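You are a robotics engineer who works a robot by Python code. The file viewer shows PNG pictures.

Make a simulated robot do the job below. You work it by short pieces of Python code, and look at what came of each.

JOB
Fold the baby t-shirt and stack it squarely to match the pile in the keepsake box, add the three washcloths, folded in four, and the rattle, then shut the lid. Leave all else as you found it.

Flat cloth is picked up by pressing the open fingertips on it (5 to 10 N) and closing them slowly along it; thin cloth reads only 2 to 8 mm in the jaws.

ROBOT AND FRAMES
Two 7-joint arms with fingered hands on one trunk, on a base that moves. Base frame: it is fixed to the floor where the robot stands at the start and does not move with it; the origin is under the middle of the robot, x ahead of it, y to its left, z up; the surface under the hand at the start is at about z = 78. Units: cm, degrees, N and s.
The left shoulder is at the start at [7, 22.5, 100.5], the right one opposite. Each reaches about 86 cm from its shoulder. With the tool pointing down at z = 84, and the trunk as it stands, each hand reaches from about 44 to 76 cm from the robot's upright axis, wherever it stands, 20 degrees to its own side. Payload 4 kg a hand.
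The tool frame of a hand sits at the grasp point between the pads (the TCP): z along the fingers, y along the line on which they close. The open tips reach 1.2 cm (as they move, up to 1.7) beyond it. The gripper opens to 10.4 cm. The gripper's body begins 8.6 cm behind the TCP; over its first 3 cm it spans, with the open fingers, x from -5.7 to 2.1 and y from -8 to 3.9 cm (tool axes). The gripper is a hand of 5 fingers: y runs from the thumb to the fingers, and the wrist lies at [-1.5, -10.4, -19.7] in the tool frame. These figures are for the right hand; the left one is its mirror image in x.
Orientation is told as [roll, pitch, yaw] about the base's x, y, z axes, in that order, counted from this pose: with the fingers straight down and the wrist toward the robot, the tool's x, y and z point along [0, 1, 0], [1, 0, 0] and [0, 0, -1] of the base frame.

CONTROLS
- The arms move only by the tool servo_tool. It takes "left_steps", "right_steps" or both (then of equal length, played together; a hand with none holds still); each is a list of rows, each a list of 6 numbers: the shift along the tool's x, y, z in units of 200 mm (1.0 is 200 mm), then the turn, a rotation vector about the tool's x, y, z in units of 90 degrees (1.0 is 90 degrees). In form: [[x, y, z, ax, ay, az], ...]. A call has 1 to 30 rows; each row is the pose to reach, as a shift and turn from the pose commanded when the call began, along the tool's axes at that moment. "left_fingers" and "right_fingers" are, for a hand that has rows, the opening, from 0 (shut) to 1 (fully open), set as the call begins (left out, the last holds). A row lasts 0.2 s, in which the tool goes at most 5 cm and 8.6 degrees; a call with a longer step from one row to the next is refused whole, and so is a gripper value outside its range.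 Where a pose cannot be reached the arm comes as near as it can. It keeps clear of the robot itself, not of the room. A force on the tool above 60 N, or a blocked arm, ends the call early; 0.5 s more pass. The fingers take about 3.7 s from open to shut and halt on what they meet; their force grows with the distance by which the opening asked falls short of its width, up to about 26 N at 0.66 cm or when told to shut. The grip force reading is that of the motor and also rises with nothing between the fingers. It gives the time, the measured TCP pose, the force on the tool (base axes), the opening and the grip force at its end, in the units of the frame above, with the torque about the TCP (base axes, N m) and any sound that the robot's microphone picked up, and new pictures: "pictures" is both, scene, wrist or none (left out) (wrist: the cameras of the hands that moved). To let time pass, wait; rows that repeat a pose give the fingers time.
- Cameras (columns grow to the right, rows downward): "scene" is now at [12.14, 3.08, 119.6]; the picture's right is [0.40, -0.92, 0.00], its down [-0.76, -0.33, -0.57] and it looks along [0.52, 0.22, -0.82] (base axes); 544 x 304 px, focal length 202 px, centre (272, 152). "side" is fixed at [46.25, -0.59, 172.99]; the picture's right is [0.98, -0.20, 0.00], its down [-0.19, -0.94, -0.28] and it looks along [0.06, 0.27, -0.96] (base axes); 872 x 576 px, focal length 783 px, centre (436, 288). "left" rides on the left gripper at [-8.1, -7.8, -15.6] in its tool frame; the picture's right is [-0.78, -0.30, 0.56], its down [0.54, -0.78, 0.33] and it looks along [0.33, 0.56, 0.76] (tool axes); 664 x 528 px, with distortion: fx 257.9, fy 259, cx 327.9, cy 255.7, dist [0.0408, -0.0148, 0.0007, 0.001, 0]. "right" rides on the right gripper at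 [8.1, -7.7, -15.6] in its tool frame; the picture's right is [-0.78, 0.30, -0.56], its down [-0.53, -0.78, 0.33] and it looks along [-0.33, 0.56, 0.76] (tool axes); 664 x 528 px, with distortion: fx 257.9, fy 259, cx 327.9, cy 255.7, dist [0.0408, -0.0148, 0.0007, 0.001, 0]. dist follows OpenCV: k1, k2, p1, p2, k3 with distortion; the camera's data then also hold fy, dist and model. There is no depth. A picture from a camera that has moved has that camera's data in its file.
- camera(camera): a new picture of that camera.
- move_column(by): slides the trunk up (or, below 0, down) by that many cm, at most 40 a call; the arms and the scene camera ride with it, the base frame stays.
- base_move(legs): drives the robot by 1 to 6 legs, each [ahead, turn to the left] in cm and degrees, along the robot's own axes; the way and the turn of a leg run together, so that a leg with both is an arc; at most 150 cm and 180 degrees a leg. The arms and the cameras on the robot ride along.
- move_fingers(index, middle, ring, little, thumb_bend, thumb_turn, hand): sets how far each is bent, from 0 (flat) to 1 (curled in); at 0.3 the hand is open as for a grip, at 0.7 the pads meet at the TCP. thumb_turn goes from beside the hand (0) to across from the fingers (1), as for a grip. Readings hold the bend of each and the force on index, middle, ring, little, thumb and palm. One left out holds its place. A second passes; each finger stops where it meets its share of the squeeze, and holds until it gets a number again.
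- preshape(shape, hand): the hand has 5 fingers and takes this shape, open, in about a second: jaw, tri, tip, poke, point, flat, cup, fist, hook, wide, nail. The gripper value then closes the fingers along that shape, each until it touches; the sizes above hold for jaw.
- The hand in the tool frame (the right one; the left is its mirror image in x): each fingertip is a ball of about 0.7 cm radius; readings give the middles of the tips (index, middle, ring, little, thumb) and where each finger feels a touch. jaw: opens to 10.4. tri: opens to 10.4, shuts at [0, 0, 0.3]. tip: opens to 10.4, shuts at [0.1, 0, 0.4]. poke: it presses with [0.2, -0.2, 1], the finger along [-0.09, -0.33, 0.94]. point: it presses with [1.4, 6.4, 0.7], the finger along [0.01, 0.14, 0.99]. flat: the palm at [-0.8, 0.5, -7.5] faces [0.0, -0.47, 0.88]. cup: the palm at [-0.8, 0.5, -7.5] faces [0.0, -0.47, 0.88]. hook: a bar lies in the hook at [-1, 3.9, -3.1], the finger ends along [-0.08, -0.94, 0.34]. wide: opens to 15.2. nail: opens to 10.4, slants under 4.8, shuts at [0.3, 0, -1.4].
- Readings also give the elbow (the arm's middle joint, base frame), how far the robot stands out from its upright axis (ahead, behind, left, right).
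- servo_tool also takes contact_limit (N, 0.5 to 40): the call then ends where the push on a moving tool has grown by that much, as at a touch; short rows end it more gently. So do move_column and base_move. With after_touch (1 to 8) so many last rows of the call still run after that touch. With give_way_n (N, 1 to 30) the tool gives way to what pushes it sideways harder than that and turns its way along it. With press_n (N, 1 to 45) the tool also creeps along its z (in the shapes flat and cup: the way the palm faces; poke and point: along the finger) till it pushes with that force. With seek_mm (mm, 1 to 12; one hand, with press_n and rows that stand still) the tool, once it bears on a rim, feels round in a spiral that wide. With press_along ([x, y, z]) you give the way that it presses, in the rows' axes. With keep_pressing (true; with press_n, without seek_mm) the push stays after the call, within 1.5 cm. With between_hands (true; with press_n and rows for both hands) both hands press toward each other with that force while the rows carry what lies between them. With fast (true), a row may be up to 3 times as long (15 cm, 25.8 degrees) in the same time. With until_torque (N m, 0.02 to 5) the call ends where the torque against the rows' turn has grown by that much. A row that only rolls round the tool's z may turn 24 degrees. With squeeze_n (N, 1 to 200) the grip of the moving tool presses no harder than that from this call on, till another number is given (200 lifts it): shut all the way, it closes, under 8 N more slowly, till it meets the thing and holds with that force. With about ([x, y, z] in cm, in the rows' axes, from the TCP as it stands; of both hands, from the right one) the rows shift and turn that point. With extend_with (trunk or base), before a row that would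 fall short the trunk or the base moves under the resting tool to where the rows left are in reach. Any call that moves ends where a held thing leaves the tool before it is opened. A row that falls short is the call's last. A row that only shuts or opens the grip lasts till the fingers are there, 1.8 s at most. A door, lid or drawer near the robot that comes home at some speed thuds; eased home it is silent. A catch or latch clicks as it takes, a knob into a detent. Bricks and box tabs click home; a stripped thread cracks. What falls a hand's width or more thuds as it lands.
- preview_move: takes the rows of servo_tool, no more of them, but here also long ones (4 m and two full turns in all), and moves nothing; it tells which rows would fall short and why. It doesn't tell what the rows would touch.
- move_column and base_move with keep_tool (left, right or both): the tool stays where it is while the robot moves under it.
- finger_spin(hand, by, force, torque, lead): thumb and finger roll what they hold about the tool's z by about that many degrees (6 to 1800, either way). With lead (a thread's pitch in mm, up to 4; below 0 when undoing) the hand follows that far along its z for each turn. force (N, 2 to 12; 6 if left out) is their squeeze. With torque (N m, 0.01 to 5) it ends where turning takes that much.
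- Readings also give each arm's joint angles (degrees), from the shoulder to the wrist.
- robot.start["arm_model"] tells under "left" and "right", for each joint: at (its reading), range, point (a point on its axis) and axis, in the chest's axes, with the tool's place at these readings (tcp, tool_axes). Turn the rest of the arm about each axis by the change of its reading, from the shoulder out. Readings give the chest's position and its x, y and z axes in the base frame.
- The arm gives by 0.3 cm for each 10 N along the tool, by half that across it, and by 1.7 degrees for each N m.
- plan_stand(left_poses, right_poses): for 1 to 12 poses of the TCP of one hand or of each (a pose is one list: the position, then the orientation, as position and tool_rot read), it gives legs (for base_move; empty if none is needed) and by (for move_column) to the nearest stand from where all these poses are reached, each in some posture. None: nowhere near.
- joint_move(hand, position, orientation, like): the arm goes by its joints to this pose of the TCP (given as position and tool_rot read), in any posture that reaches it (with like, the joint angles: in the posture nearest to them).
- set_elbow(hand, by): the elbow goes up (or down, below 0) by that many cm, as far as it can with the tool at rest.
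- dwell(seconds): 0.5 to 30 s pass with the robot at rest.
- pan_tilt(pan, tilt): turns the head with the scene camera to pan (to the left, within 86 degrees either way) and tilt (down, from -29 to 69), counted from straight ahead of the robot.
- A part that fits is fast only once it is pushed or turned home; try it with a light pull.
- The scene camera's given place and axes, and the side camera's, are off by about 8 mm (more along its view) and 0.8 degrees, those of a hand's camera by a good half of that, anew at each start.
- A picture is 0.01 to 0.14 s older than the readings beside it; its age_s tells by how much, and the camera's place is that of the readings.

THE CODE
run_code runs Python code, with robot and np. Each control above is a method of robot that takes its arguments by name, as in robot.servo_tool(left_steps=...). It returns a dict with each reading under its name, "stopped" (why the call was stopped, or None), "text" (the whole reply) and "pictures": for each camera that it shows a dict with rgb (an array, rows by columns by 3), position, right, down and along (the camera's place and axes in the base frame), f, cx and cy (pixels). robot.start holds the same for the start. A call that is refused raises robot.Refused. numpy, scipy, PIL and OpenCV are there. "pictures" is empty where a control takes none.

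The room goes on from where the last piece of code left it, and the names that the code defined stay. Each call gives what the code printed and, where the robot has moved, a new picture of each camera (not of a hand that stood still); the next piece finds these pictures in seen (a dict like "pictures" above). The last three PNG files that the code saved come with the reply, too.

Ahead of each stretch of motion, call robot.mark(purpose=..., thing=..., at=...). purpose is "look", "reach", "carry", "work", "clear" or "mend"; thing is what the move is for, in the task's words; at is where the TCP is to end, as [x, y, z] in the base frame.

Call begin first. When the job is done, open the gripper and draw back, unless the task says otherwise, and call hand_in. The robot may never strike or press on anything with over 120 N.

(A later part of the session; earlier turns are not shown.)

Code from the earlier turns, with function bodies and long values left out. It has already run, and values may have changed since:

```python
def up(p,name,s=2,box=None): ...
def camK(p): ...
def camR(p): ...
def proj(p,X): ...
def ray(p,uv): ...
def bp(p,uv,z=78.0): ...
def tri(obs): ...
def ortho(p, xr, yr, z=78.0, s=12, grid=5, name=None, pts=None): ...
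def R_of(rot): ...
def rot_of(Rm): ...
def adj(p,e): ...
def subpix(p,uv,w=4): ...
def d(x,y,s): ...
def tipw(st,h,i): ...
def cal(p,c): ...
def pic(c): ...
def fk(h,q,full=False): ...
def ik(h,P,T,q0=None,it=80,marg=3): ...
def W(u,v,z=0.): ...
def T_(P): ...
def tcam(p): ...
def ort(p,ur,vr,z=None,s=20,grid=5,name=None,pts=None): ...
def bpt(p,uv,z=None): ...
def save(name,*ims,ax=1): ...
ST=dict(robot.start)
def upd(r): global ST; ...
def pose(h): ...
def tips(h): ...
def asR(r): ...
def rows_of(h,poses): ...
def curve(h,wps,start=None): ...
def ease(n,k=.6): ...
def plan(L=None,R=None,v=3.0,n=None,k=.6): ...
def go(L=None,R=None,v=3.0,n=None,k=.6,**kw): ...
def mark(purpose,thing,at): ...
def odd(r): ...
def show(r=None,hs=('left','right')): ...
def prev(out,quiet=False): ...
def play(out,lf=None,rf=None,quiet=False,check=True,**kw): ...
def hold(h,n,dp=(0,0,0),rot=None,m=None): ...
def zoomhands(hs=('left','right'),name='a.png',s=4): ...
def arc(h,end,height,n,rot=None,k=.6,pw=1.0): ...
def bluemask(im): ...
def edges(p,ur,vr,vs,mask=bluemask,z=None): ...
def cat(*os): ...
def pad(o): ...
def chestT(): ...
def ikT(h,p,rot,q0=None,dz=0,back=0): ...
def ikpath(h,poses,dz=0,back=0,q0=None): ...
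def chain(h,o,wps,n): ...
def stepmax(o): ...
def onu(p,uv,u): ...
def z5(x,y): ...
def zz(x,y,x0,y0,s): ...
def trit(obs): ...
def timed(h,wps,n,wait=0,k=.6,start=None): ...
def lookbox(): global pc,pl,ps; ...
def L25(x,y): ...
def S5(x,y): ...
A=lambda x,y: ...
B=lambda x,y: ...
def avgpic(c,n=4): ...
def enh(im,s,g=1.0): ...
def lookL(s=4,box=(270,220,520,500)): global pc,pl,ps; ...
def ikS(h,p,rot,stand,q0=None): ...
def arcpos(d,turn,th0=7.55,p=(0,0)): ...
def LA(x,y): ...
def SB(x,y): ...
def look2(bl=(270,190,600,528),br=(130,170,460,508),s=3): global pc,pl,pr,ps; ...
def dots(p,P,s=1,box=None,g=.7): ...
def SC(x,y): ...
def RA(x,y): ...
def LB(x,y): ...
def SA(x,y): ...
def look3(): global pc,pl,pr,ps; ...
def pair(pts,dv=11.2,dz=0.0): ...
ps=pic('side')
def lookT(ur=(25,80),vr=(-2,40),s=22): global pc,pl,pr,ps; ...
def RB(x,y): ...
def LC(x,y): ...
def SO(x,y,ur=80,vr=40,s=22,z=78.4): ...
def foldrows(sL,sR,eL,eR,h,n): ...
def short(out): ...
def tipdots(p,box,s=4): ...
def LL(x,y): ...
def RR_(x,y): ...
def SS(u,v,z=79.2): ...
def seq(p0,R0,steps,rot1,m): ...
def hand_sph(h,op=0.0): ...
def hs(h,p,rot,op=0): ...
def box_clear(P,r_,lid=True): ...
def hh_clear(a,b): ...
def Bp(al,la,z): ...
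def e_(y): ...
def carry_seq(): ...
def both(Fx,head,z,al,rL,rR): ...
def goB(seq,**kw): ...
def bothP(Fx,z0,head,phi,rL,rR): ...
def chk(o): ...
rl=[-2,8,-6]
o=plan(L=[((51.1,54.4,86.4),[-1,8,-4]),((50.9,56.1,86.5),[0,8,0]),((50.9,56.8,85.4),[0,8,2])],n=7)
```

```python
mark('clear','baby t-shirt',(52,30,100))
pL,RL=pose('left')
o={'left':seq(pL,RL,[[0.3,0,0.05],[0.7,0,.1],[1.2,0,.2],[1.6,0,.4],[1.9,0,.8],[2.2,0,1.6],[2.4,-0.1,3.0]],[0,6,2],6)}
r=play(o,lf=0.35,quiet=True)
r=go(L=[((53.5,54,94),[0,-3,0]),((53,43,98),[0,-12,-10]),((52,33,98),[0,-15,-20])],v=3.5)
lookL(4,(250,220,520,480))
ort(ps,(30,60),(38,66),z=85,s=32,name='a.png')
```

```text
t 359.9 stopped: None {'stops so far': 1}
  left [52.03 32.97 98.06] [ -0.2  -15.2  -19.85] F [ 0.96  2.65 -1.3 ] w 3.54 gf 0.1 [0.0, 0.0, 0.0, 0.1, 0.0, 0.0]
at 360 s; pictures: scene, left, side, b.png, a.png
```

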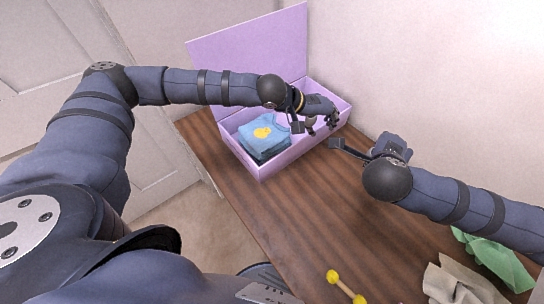

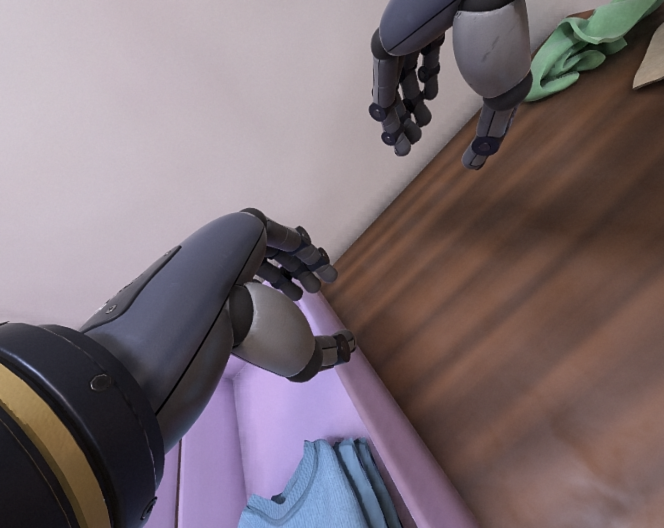

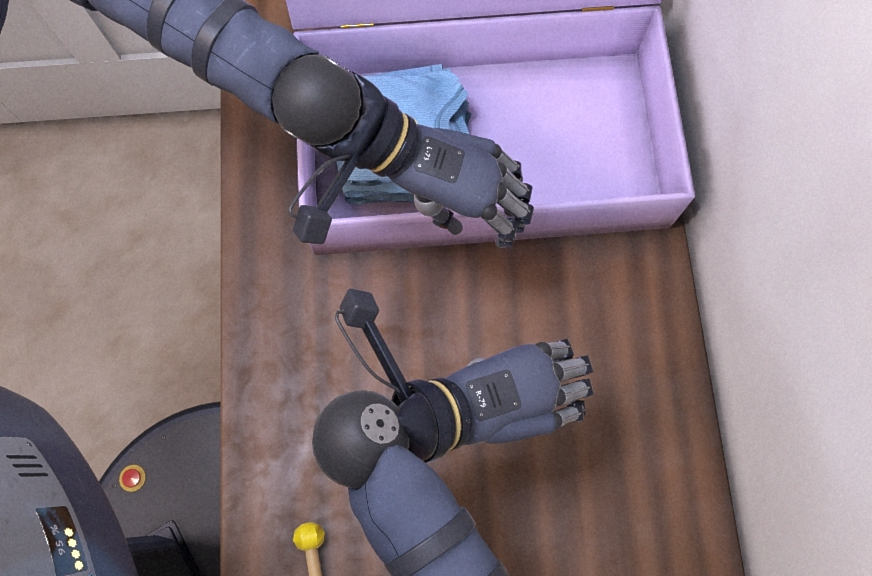

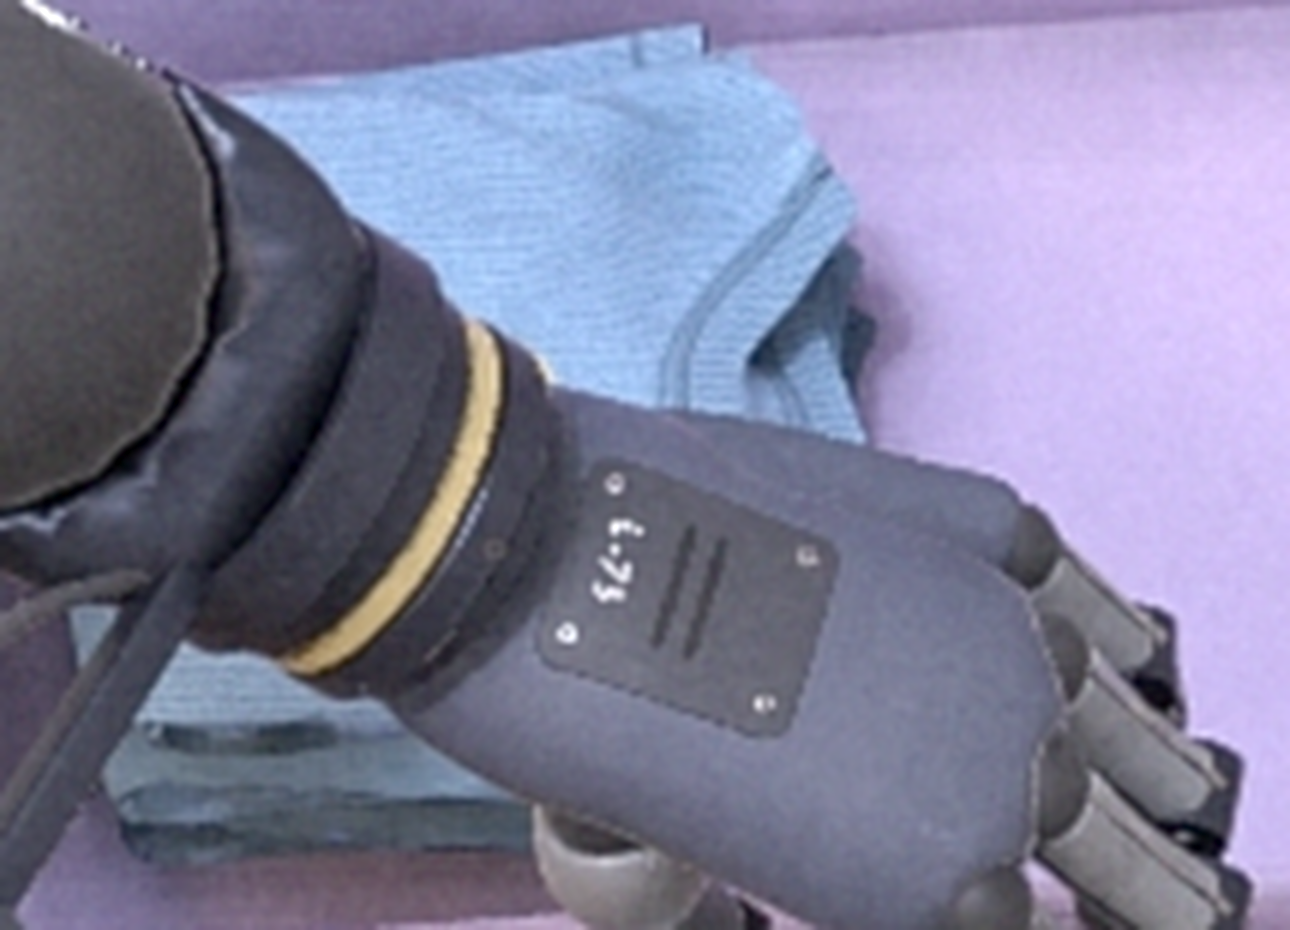

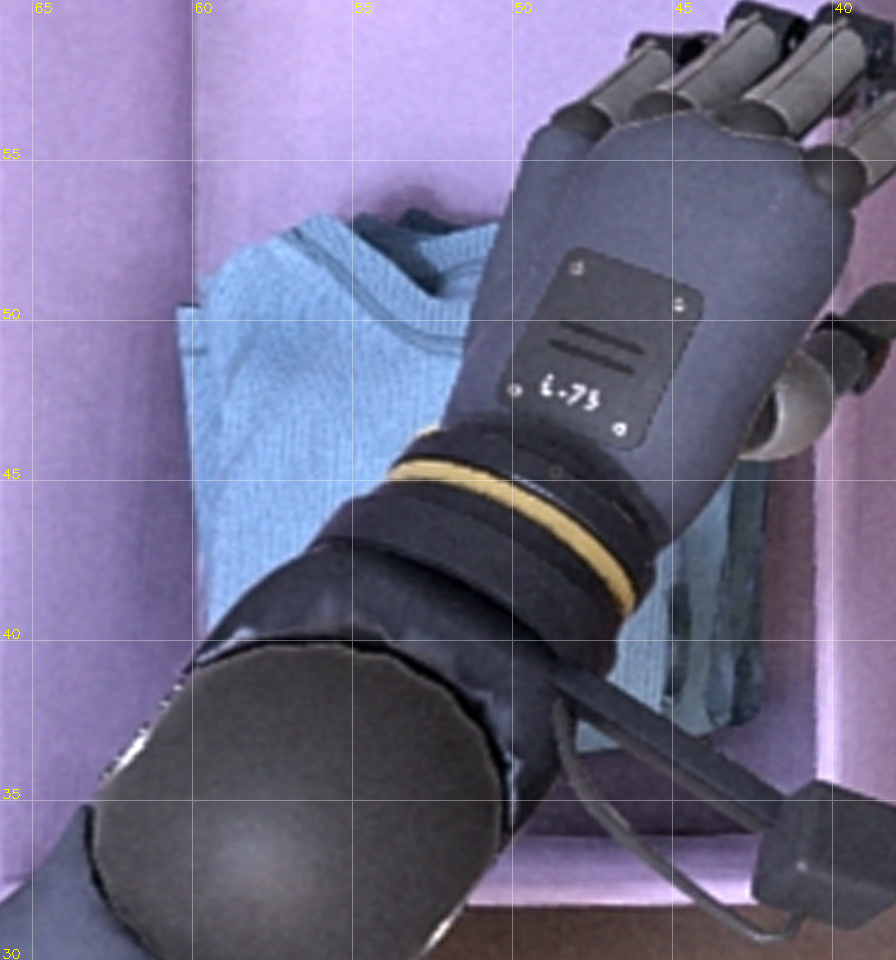

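```python
print({k:v for k,v in ST.items() if k not in ('text','arm_model','pictures') and len(str(v))<160})
mark('look','washcloths',(56,18,98))
r=upd(robot.pan_tilt(pan=-42,tilt=62))
pc=avgpic('scene',6)
save('a.png',enh(pc['rgb'],3,0.85))
ort(pc,(18,82),(-36,10),z=79,s=20,name='b.png')
```

```text
{'stopped': None, 't': 359.9, 'left_position': [55.91, 25.85, 98.06], 'left_tool_rot': [-0.2, -15.2, -27.4], 'left_wrist_force': [1.3, 2.5, -1.3], 'left_wrist_torque': [-0.29, -0.03, -0.18], 'left_grip_width': 3.54, 'left_finger_force': 0.1, 'left_shape': 'jaw', 'left_bend': [0.56, 0.56, 0.56, 0.56, 0.57, 1.0], 'left_finger forces': [0.0, 0.0, 0.0, 0.1, 0.0, 0.0], 'left_fingertips': [[-0.58, 2.56, 0.32], [1.07, 2.58, 0.44], [2.76, 2.51, 0.04], [4.2, 2.68, -1.21], [-0.03, -2.7, 0.3]], 'left_joint angles': [77.7, 47.7, -89.8, 111.5, 56.2, -36.0, 29.4], 'left_elbow': [19.6, 54.3, 117.5], 'right_position': [57.74, 10.52, 98.0], 'right_tool_rot': [5.2, -19.9, 4.2], 'right_wrist_force': [0.9, 1.4, -1.9], 'right_wrist_torque': [-0.18, -0.02, -0.19], 'right_grip_width': 4.15, 'right_finger_force': 0.0, 'right_shape': 'jaw', 'right_bend': [0.53, 0.53, 0.53, 0.53, 0.55, 1.0], 'right_finger forces': [0.1, 0.1, 0.0, 0.0, 0.0, 0.1], 'right_fingertips': [[0.57, 2.81, 0.38], [-1.16, 2.85, 0.38], [-2.85, 2.92, 0.19], [-4.31, 3.12, -1.23], [0.04, -2.87, 0.27]], 'right_joint angles': [66.8, 32.2, -86.5, 126.1, 11.7, -103.5, 99.6], 'right_elbow': [51.7, -23.3, 111.3], 'trunk travel left (down, up)': [-72.1, 21.9], 'robot x, y, heading': [6.87, 1.38, 20.1], 'stands out': [61.0, 27.0, 52.0, 45.0], 'chest position': [6.91, 1.23, 122.59], 'chest axes': [[0.9395, 0.3427, -0.0001], [-0.3427, 0.9395, -0.0001], [0.0001, 0.0002, 1.0]], 'head pan, tilt': [23.3, 55.6], 'left hand out of reach, approached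 as far as the arm can': 'row 8 (row 8: joint 4 at its end (1 is at the shoulder); short by 2.8 cm and 1.0 degrees)', "left joints allow a turn about the tool's z of": [10.0, -150.0], "right joints allow a turn about the tool's z of": [60.0, -90.0], 'left_mean force': [1.83, 1.53, 0.23], 'right_mean force': [-0.24, 1.09, -0.52], 'right_touch': [None, [-1.62, 3.02, 1.08], None, None, None], 'left_touch': [None, [1.46, 2.9, 1.19], [3.06, 3.0, 0.85], None, None], 'stops so far': 1, 'stopped in leg 1': "the robot was blocked (the scanner: something stands in the base's way); the commanded pose is now the measured one"}
at 362 s; pictures: scene, side, a.png, b.png
```

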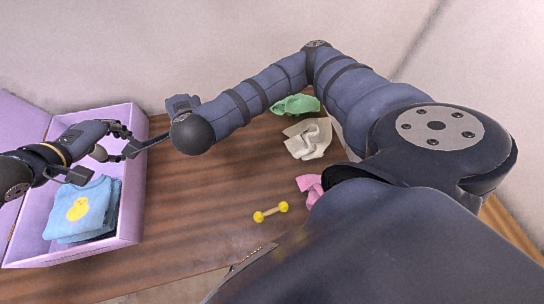

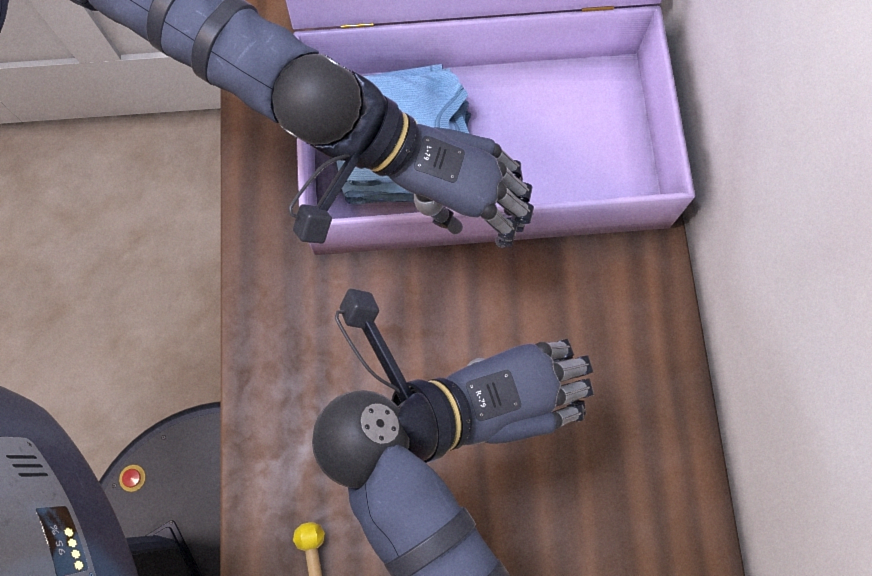

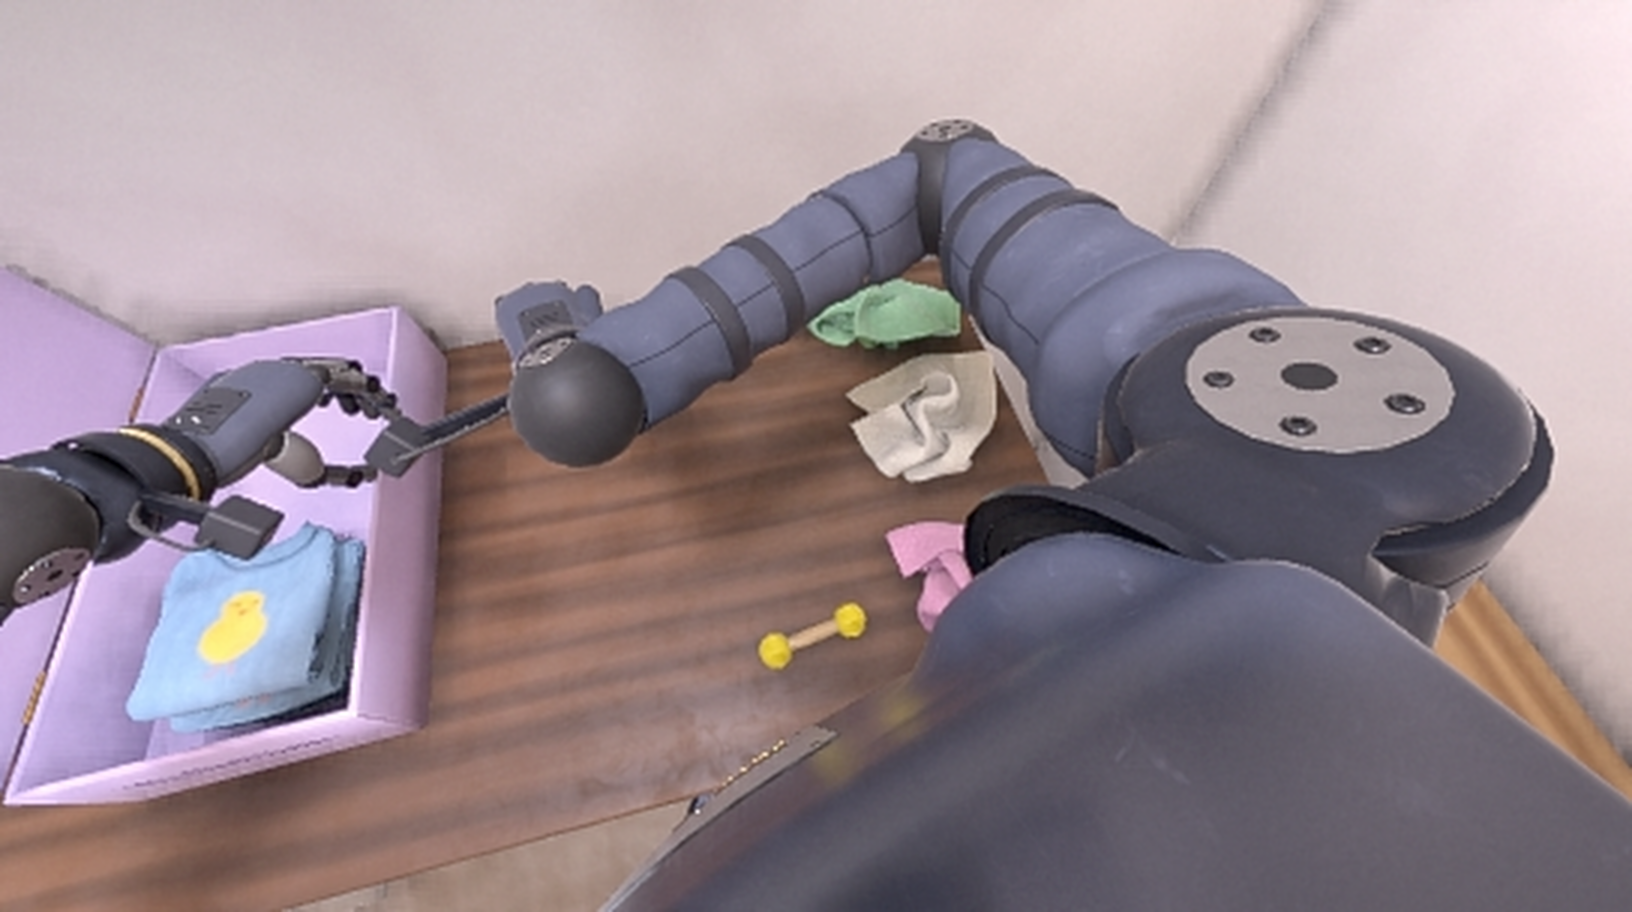

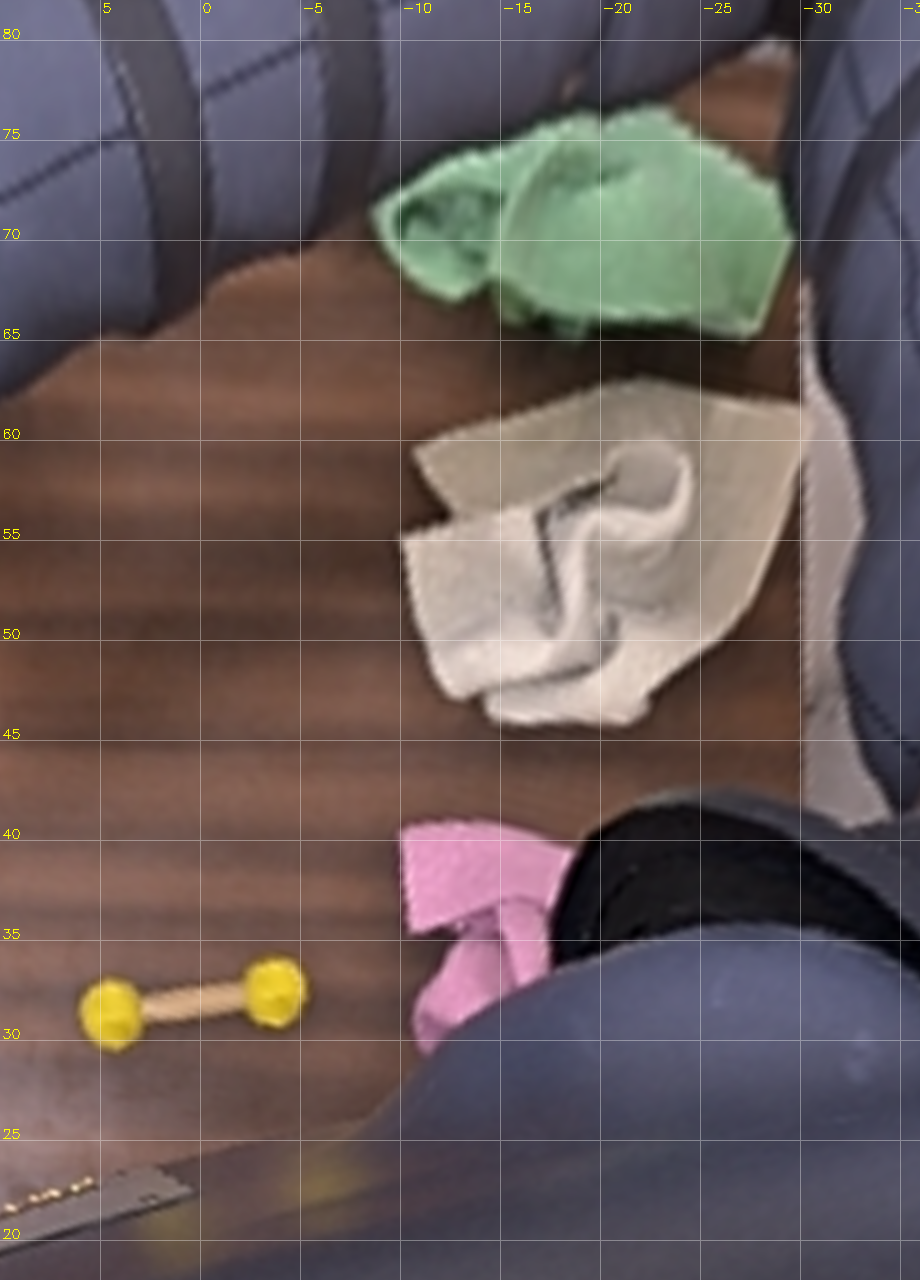

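```python
for px in ((1440,640),(1520,760),(1600,850),(1480,585),(1630,790)): print(px,bpt(pc,(px[0]/3,px[1]/3),0.0).round(0),bpt(pc,(px[0]/3,px[1]/3),10.0).round(0))
q=tcam(pc)
for px in ((1180,235),(1320,10)):
    P=bpt(pc,(px[0]/3,px[1]/3),100.0); c=T_(pc['position']); t_=(80-c[0])/(P[0]-c[0]); print(c+(P-c)*t_)
save('a.png',enh(pc['rgb'][85:170,260:345],14,0.9))
```

```text
(1440, 640) [  13. -141.    0.] [  13. -131.   10.]
(1520, 760) [ -12. -140.    0.] [ -10. -130.   10.]
(1600, 850) [ -29. -143.    0.] [ -26. -133.   10.]
(1480, 585) [  21. -160.    0.] [  21. -148.   10.]
(1630, 790) [ -22. -157.    0.] [ -19. -146.   10.]
[ 80.   -72.53  72.81]
[ 80.   -71.42 105.15]
at 362 s; pictures: a.png
```

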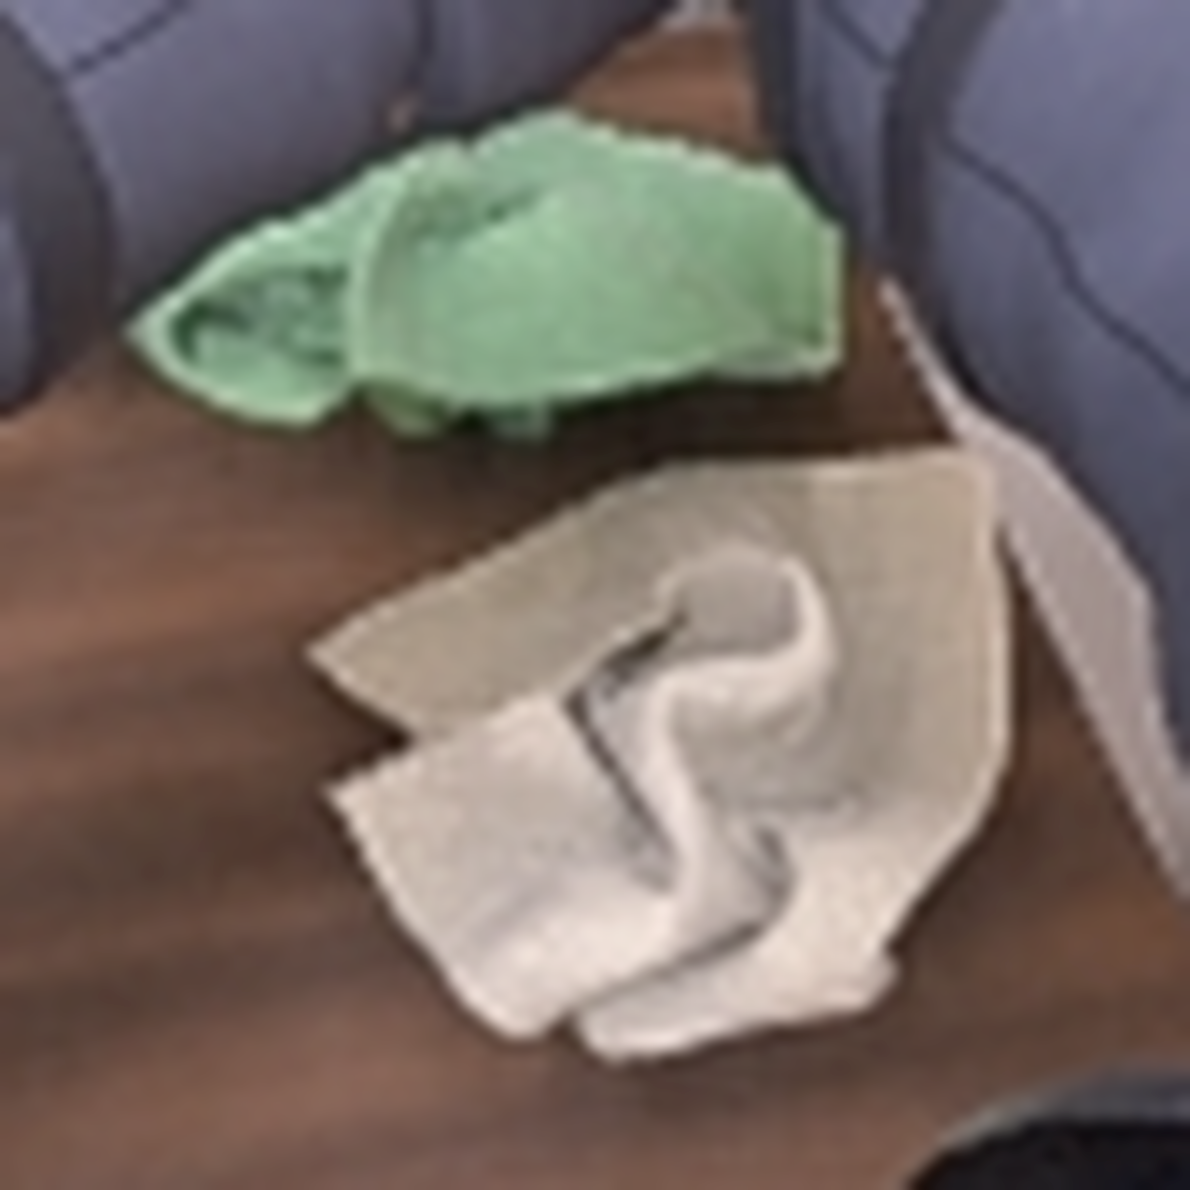

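```python
mark('reach','washcloths',(56.3,-13.2,98))
r=upd(robot.base_move(legs=[[0,-35]])); show(r)
print(ST['robot x, y, heading'],T_(ST['chest position']))
r=upd(robot.pan_tilt(pan=5,tilt=58))
pc=avgpic('scene',6); pl=pic('left'); pr=pic('right'); ps=pic('side')
ort(pc,(18,82),(-36,10),z=79,s=20,name='b.png')
save('a.png',enh(pl['rgb'],2,0.8)); save('c.png',enh(pr['rgb'],2,0.8))
```

```text
t 363.9 stopped: None {'stops so far': 1}
  left [61.58  1.   98.02] [  0.   -15.2  -55.65] F [0.69 0.09 0.9 ] w 3.54 gf 0.1 [0.0, 0.0, 0.1, 0.0, 0.0, 0.1]
  right [ 55.99 -13.41  97.98] [  5.2  -19.9  -23.75] F [ 0.21  2.25 -1.5 ] w 4.15 gf 0.1 [0.1, 0.0, 0.0, 0.1, 0.0, 0.1]
[6.89, 1.25, -15.4] [  6.71   2.19 122.59]
at 365 s; pictures: scene, right, left, side, b.png, a.png, c.png
```

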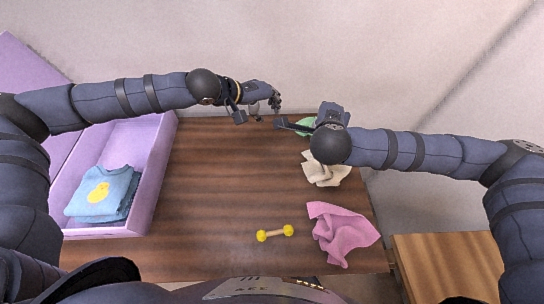

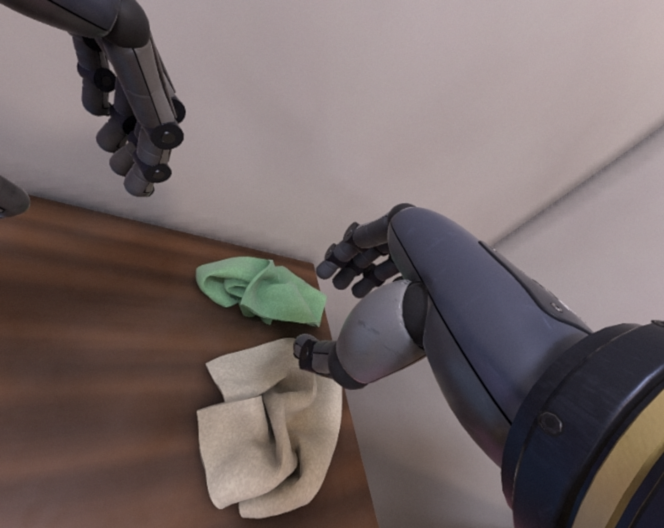

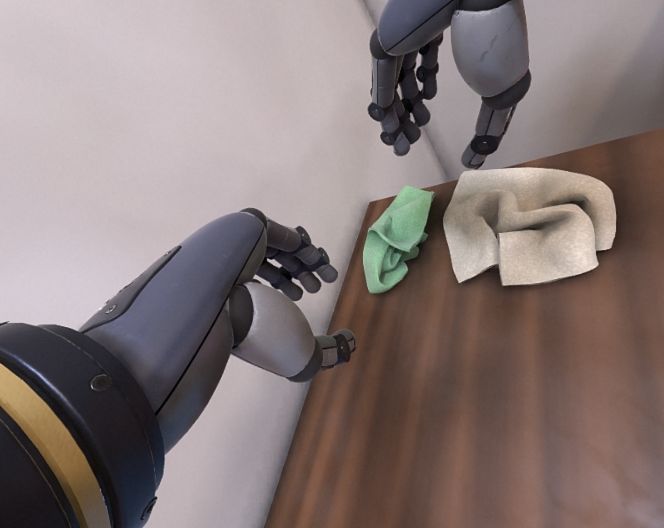

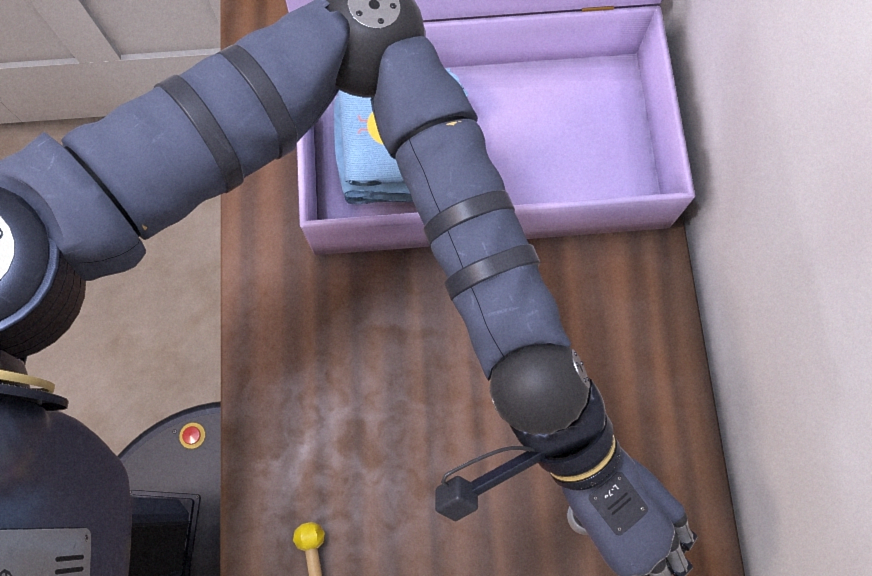

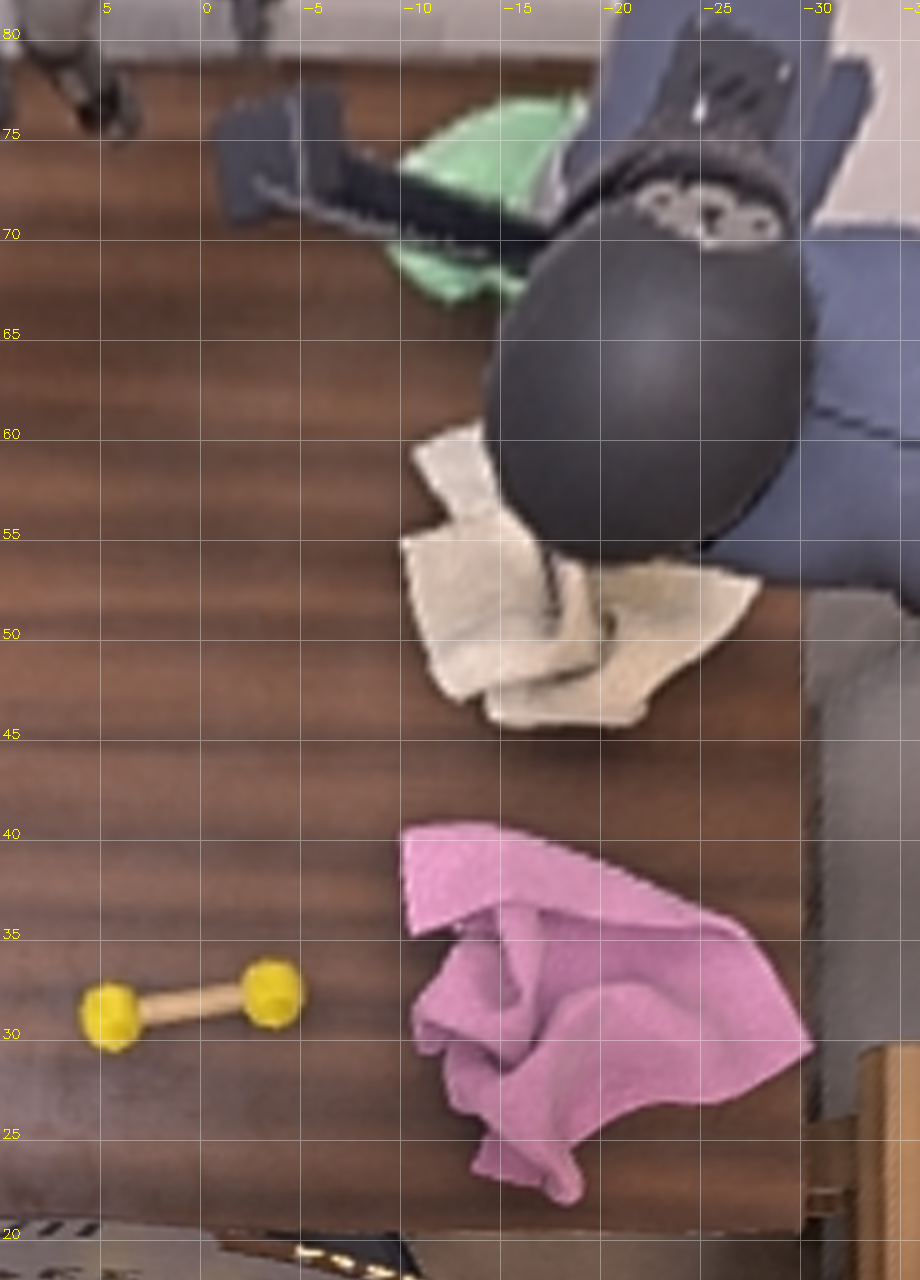

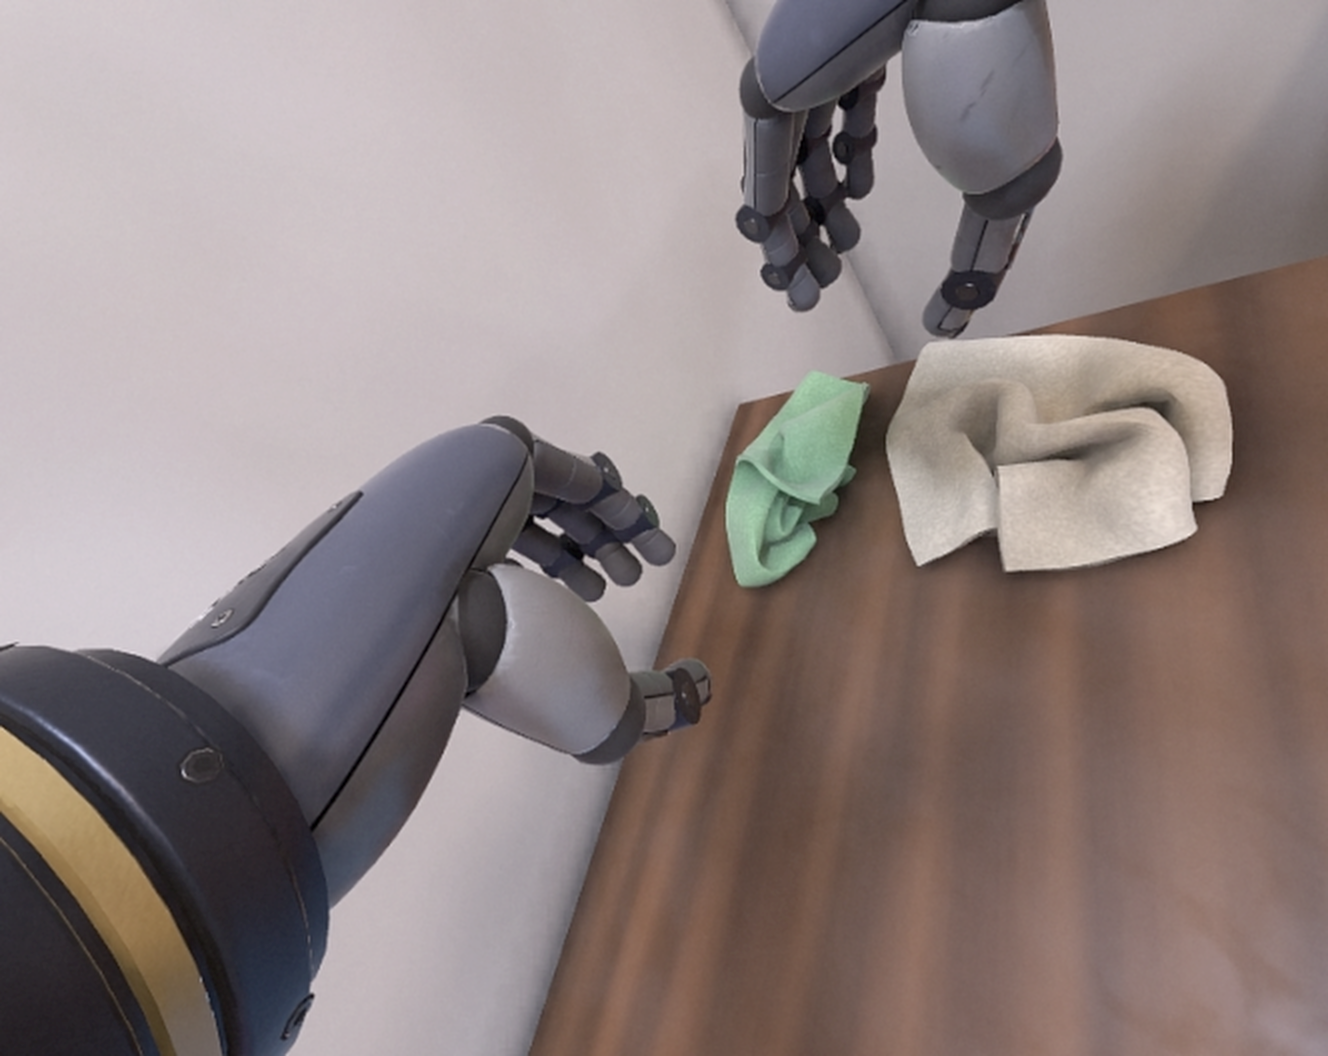

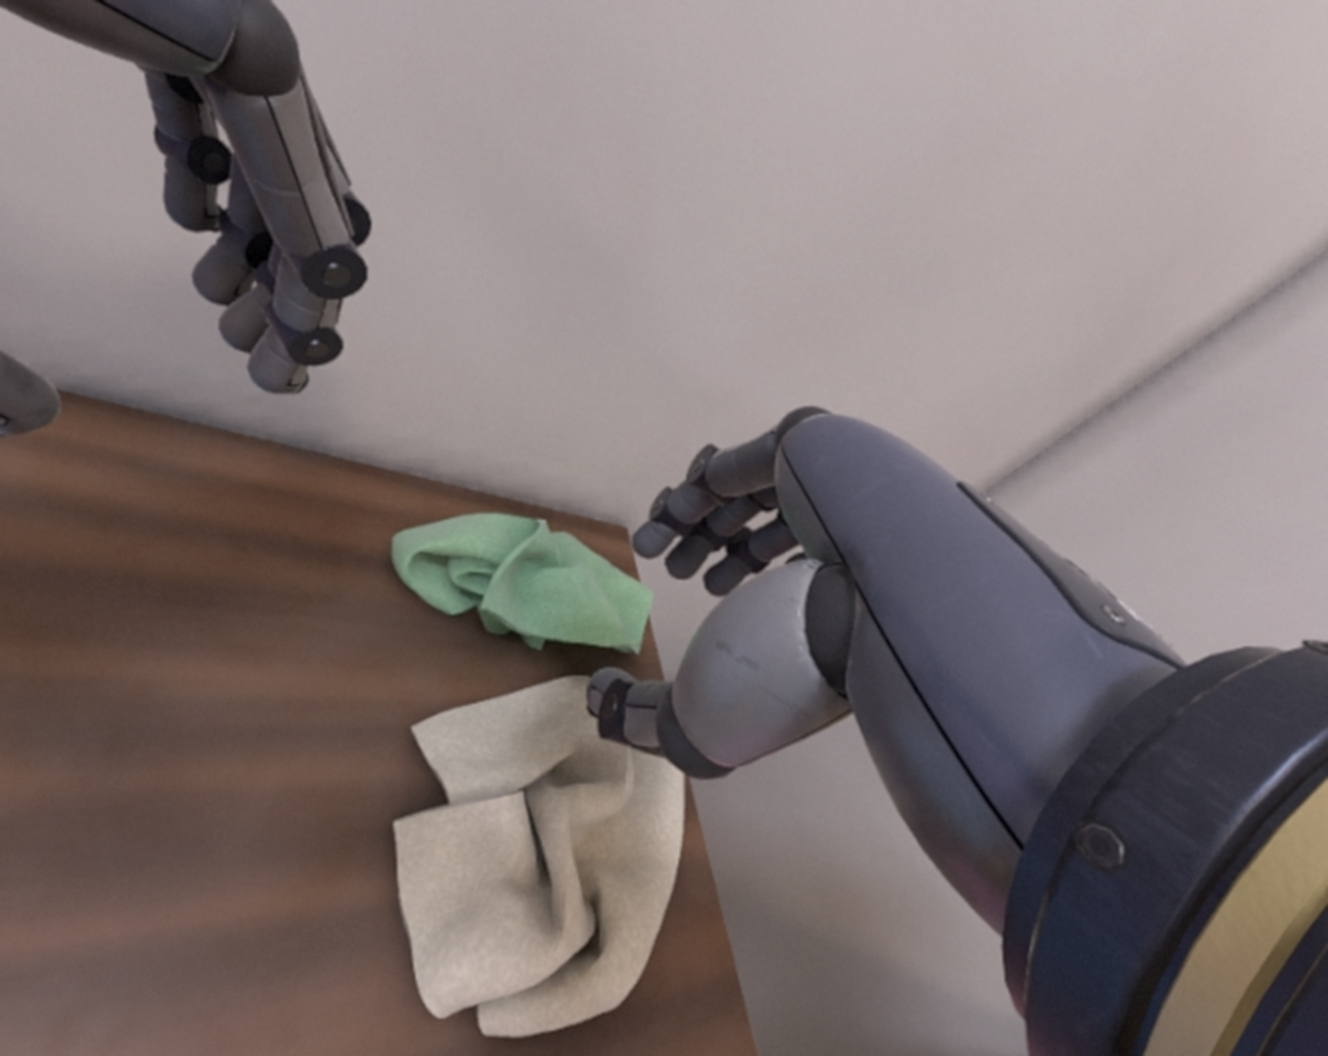

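```python
pl=avgpic('left',4); pr=avgpic('right',4)
pl1,pr1,pc1=pl,pr,pc
save('a.png',enh(pl['rgb'][155:305,430:630],7,0.9)); save('b.png',enh(pr['rgb'][325:528,180:360],6,0.8))
save('c.png',enh(pl['rgb'][175:305,350:450],8,0.9),enh(pr['rgb'][230:360,185:335],8,0.8))
```

```text
at 365 s; pictures: a.png, b.png, c.png
```

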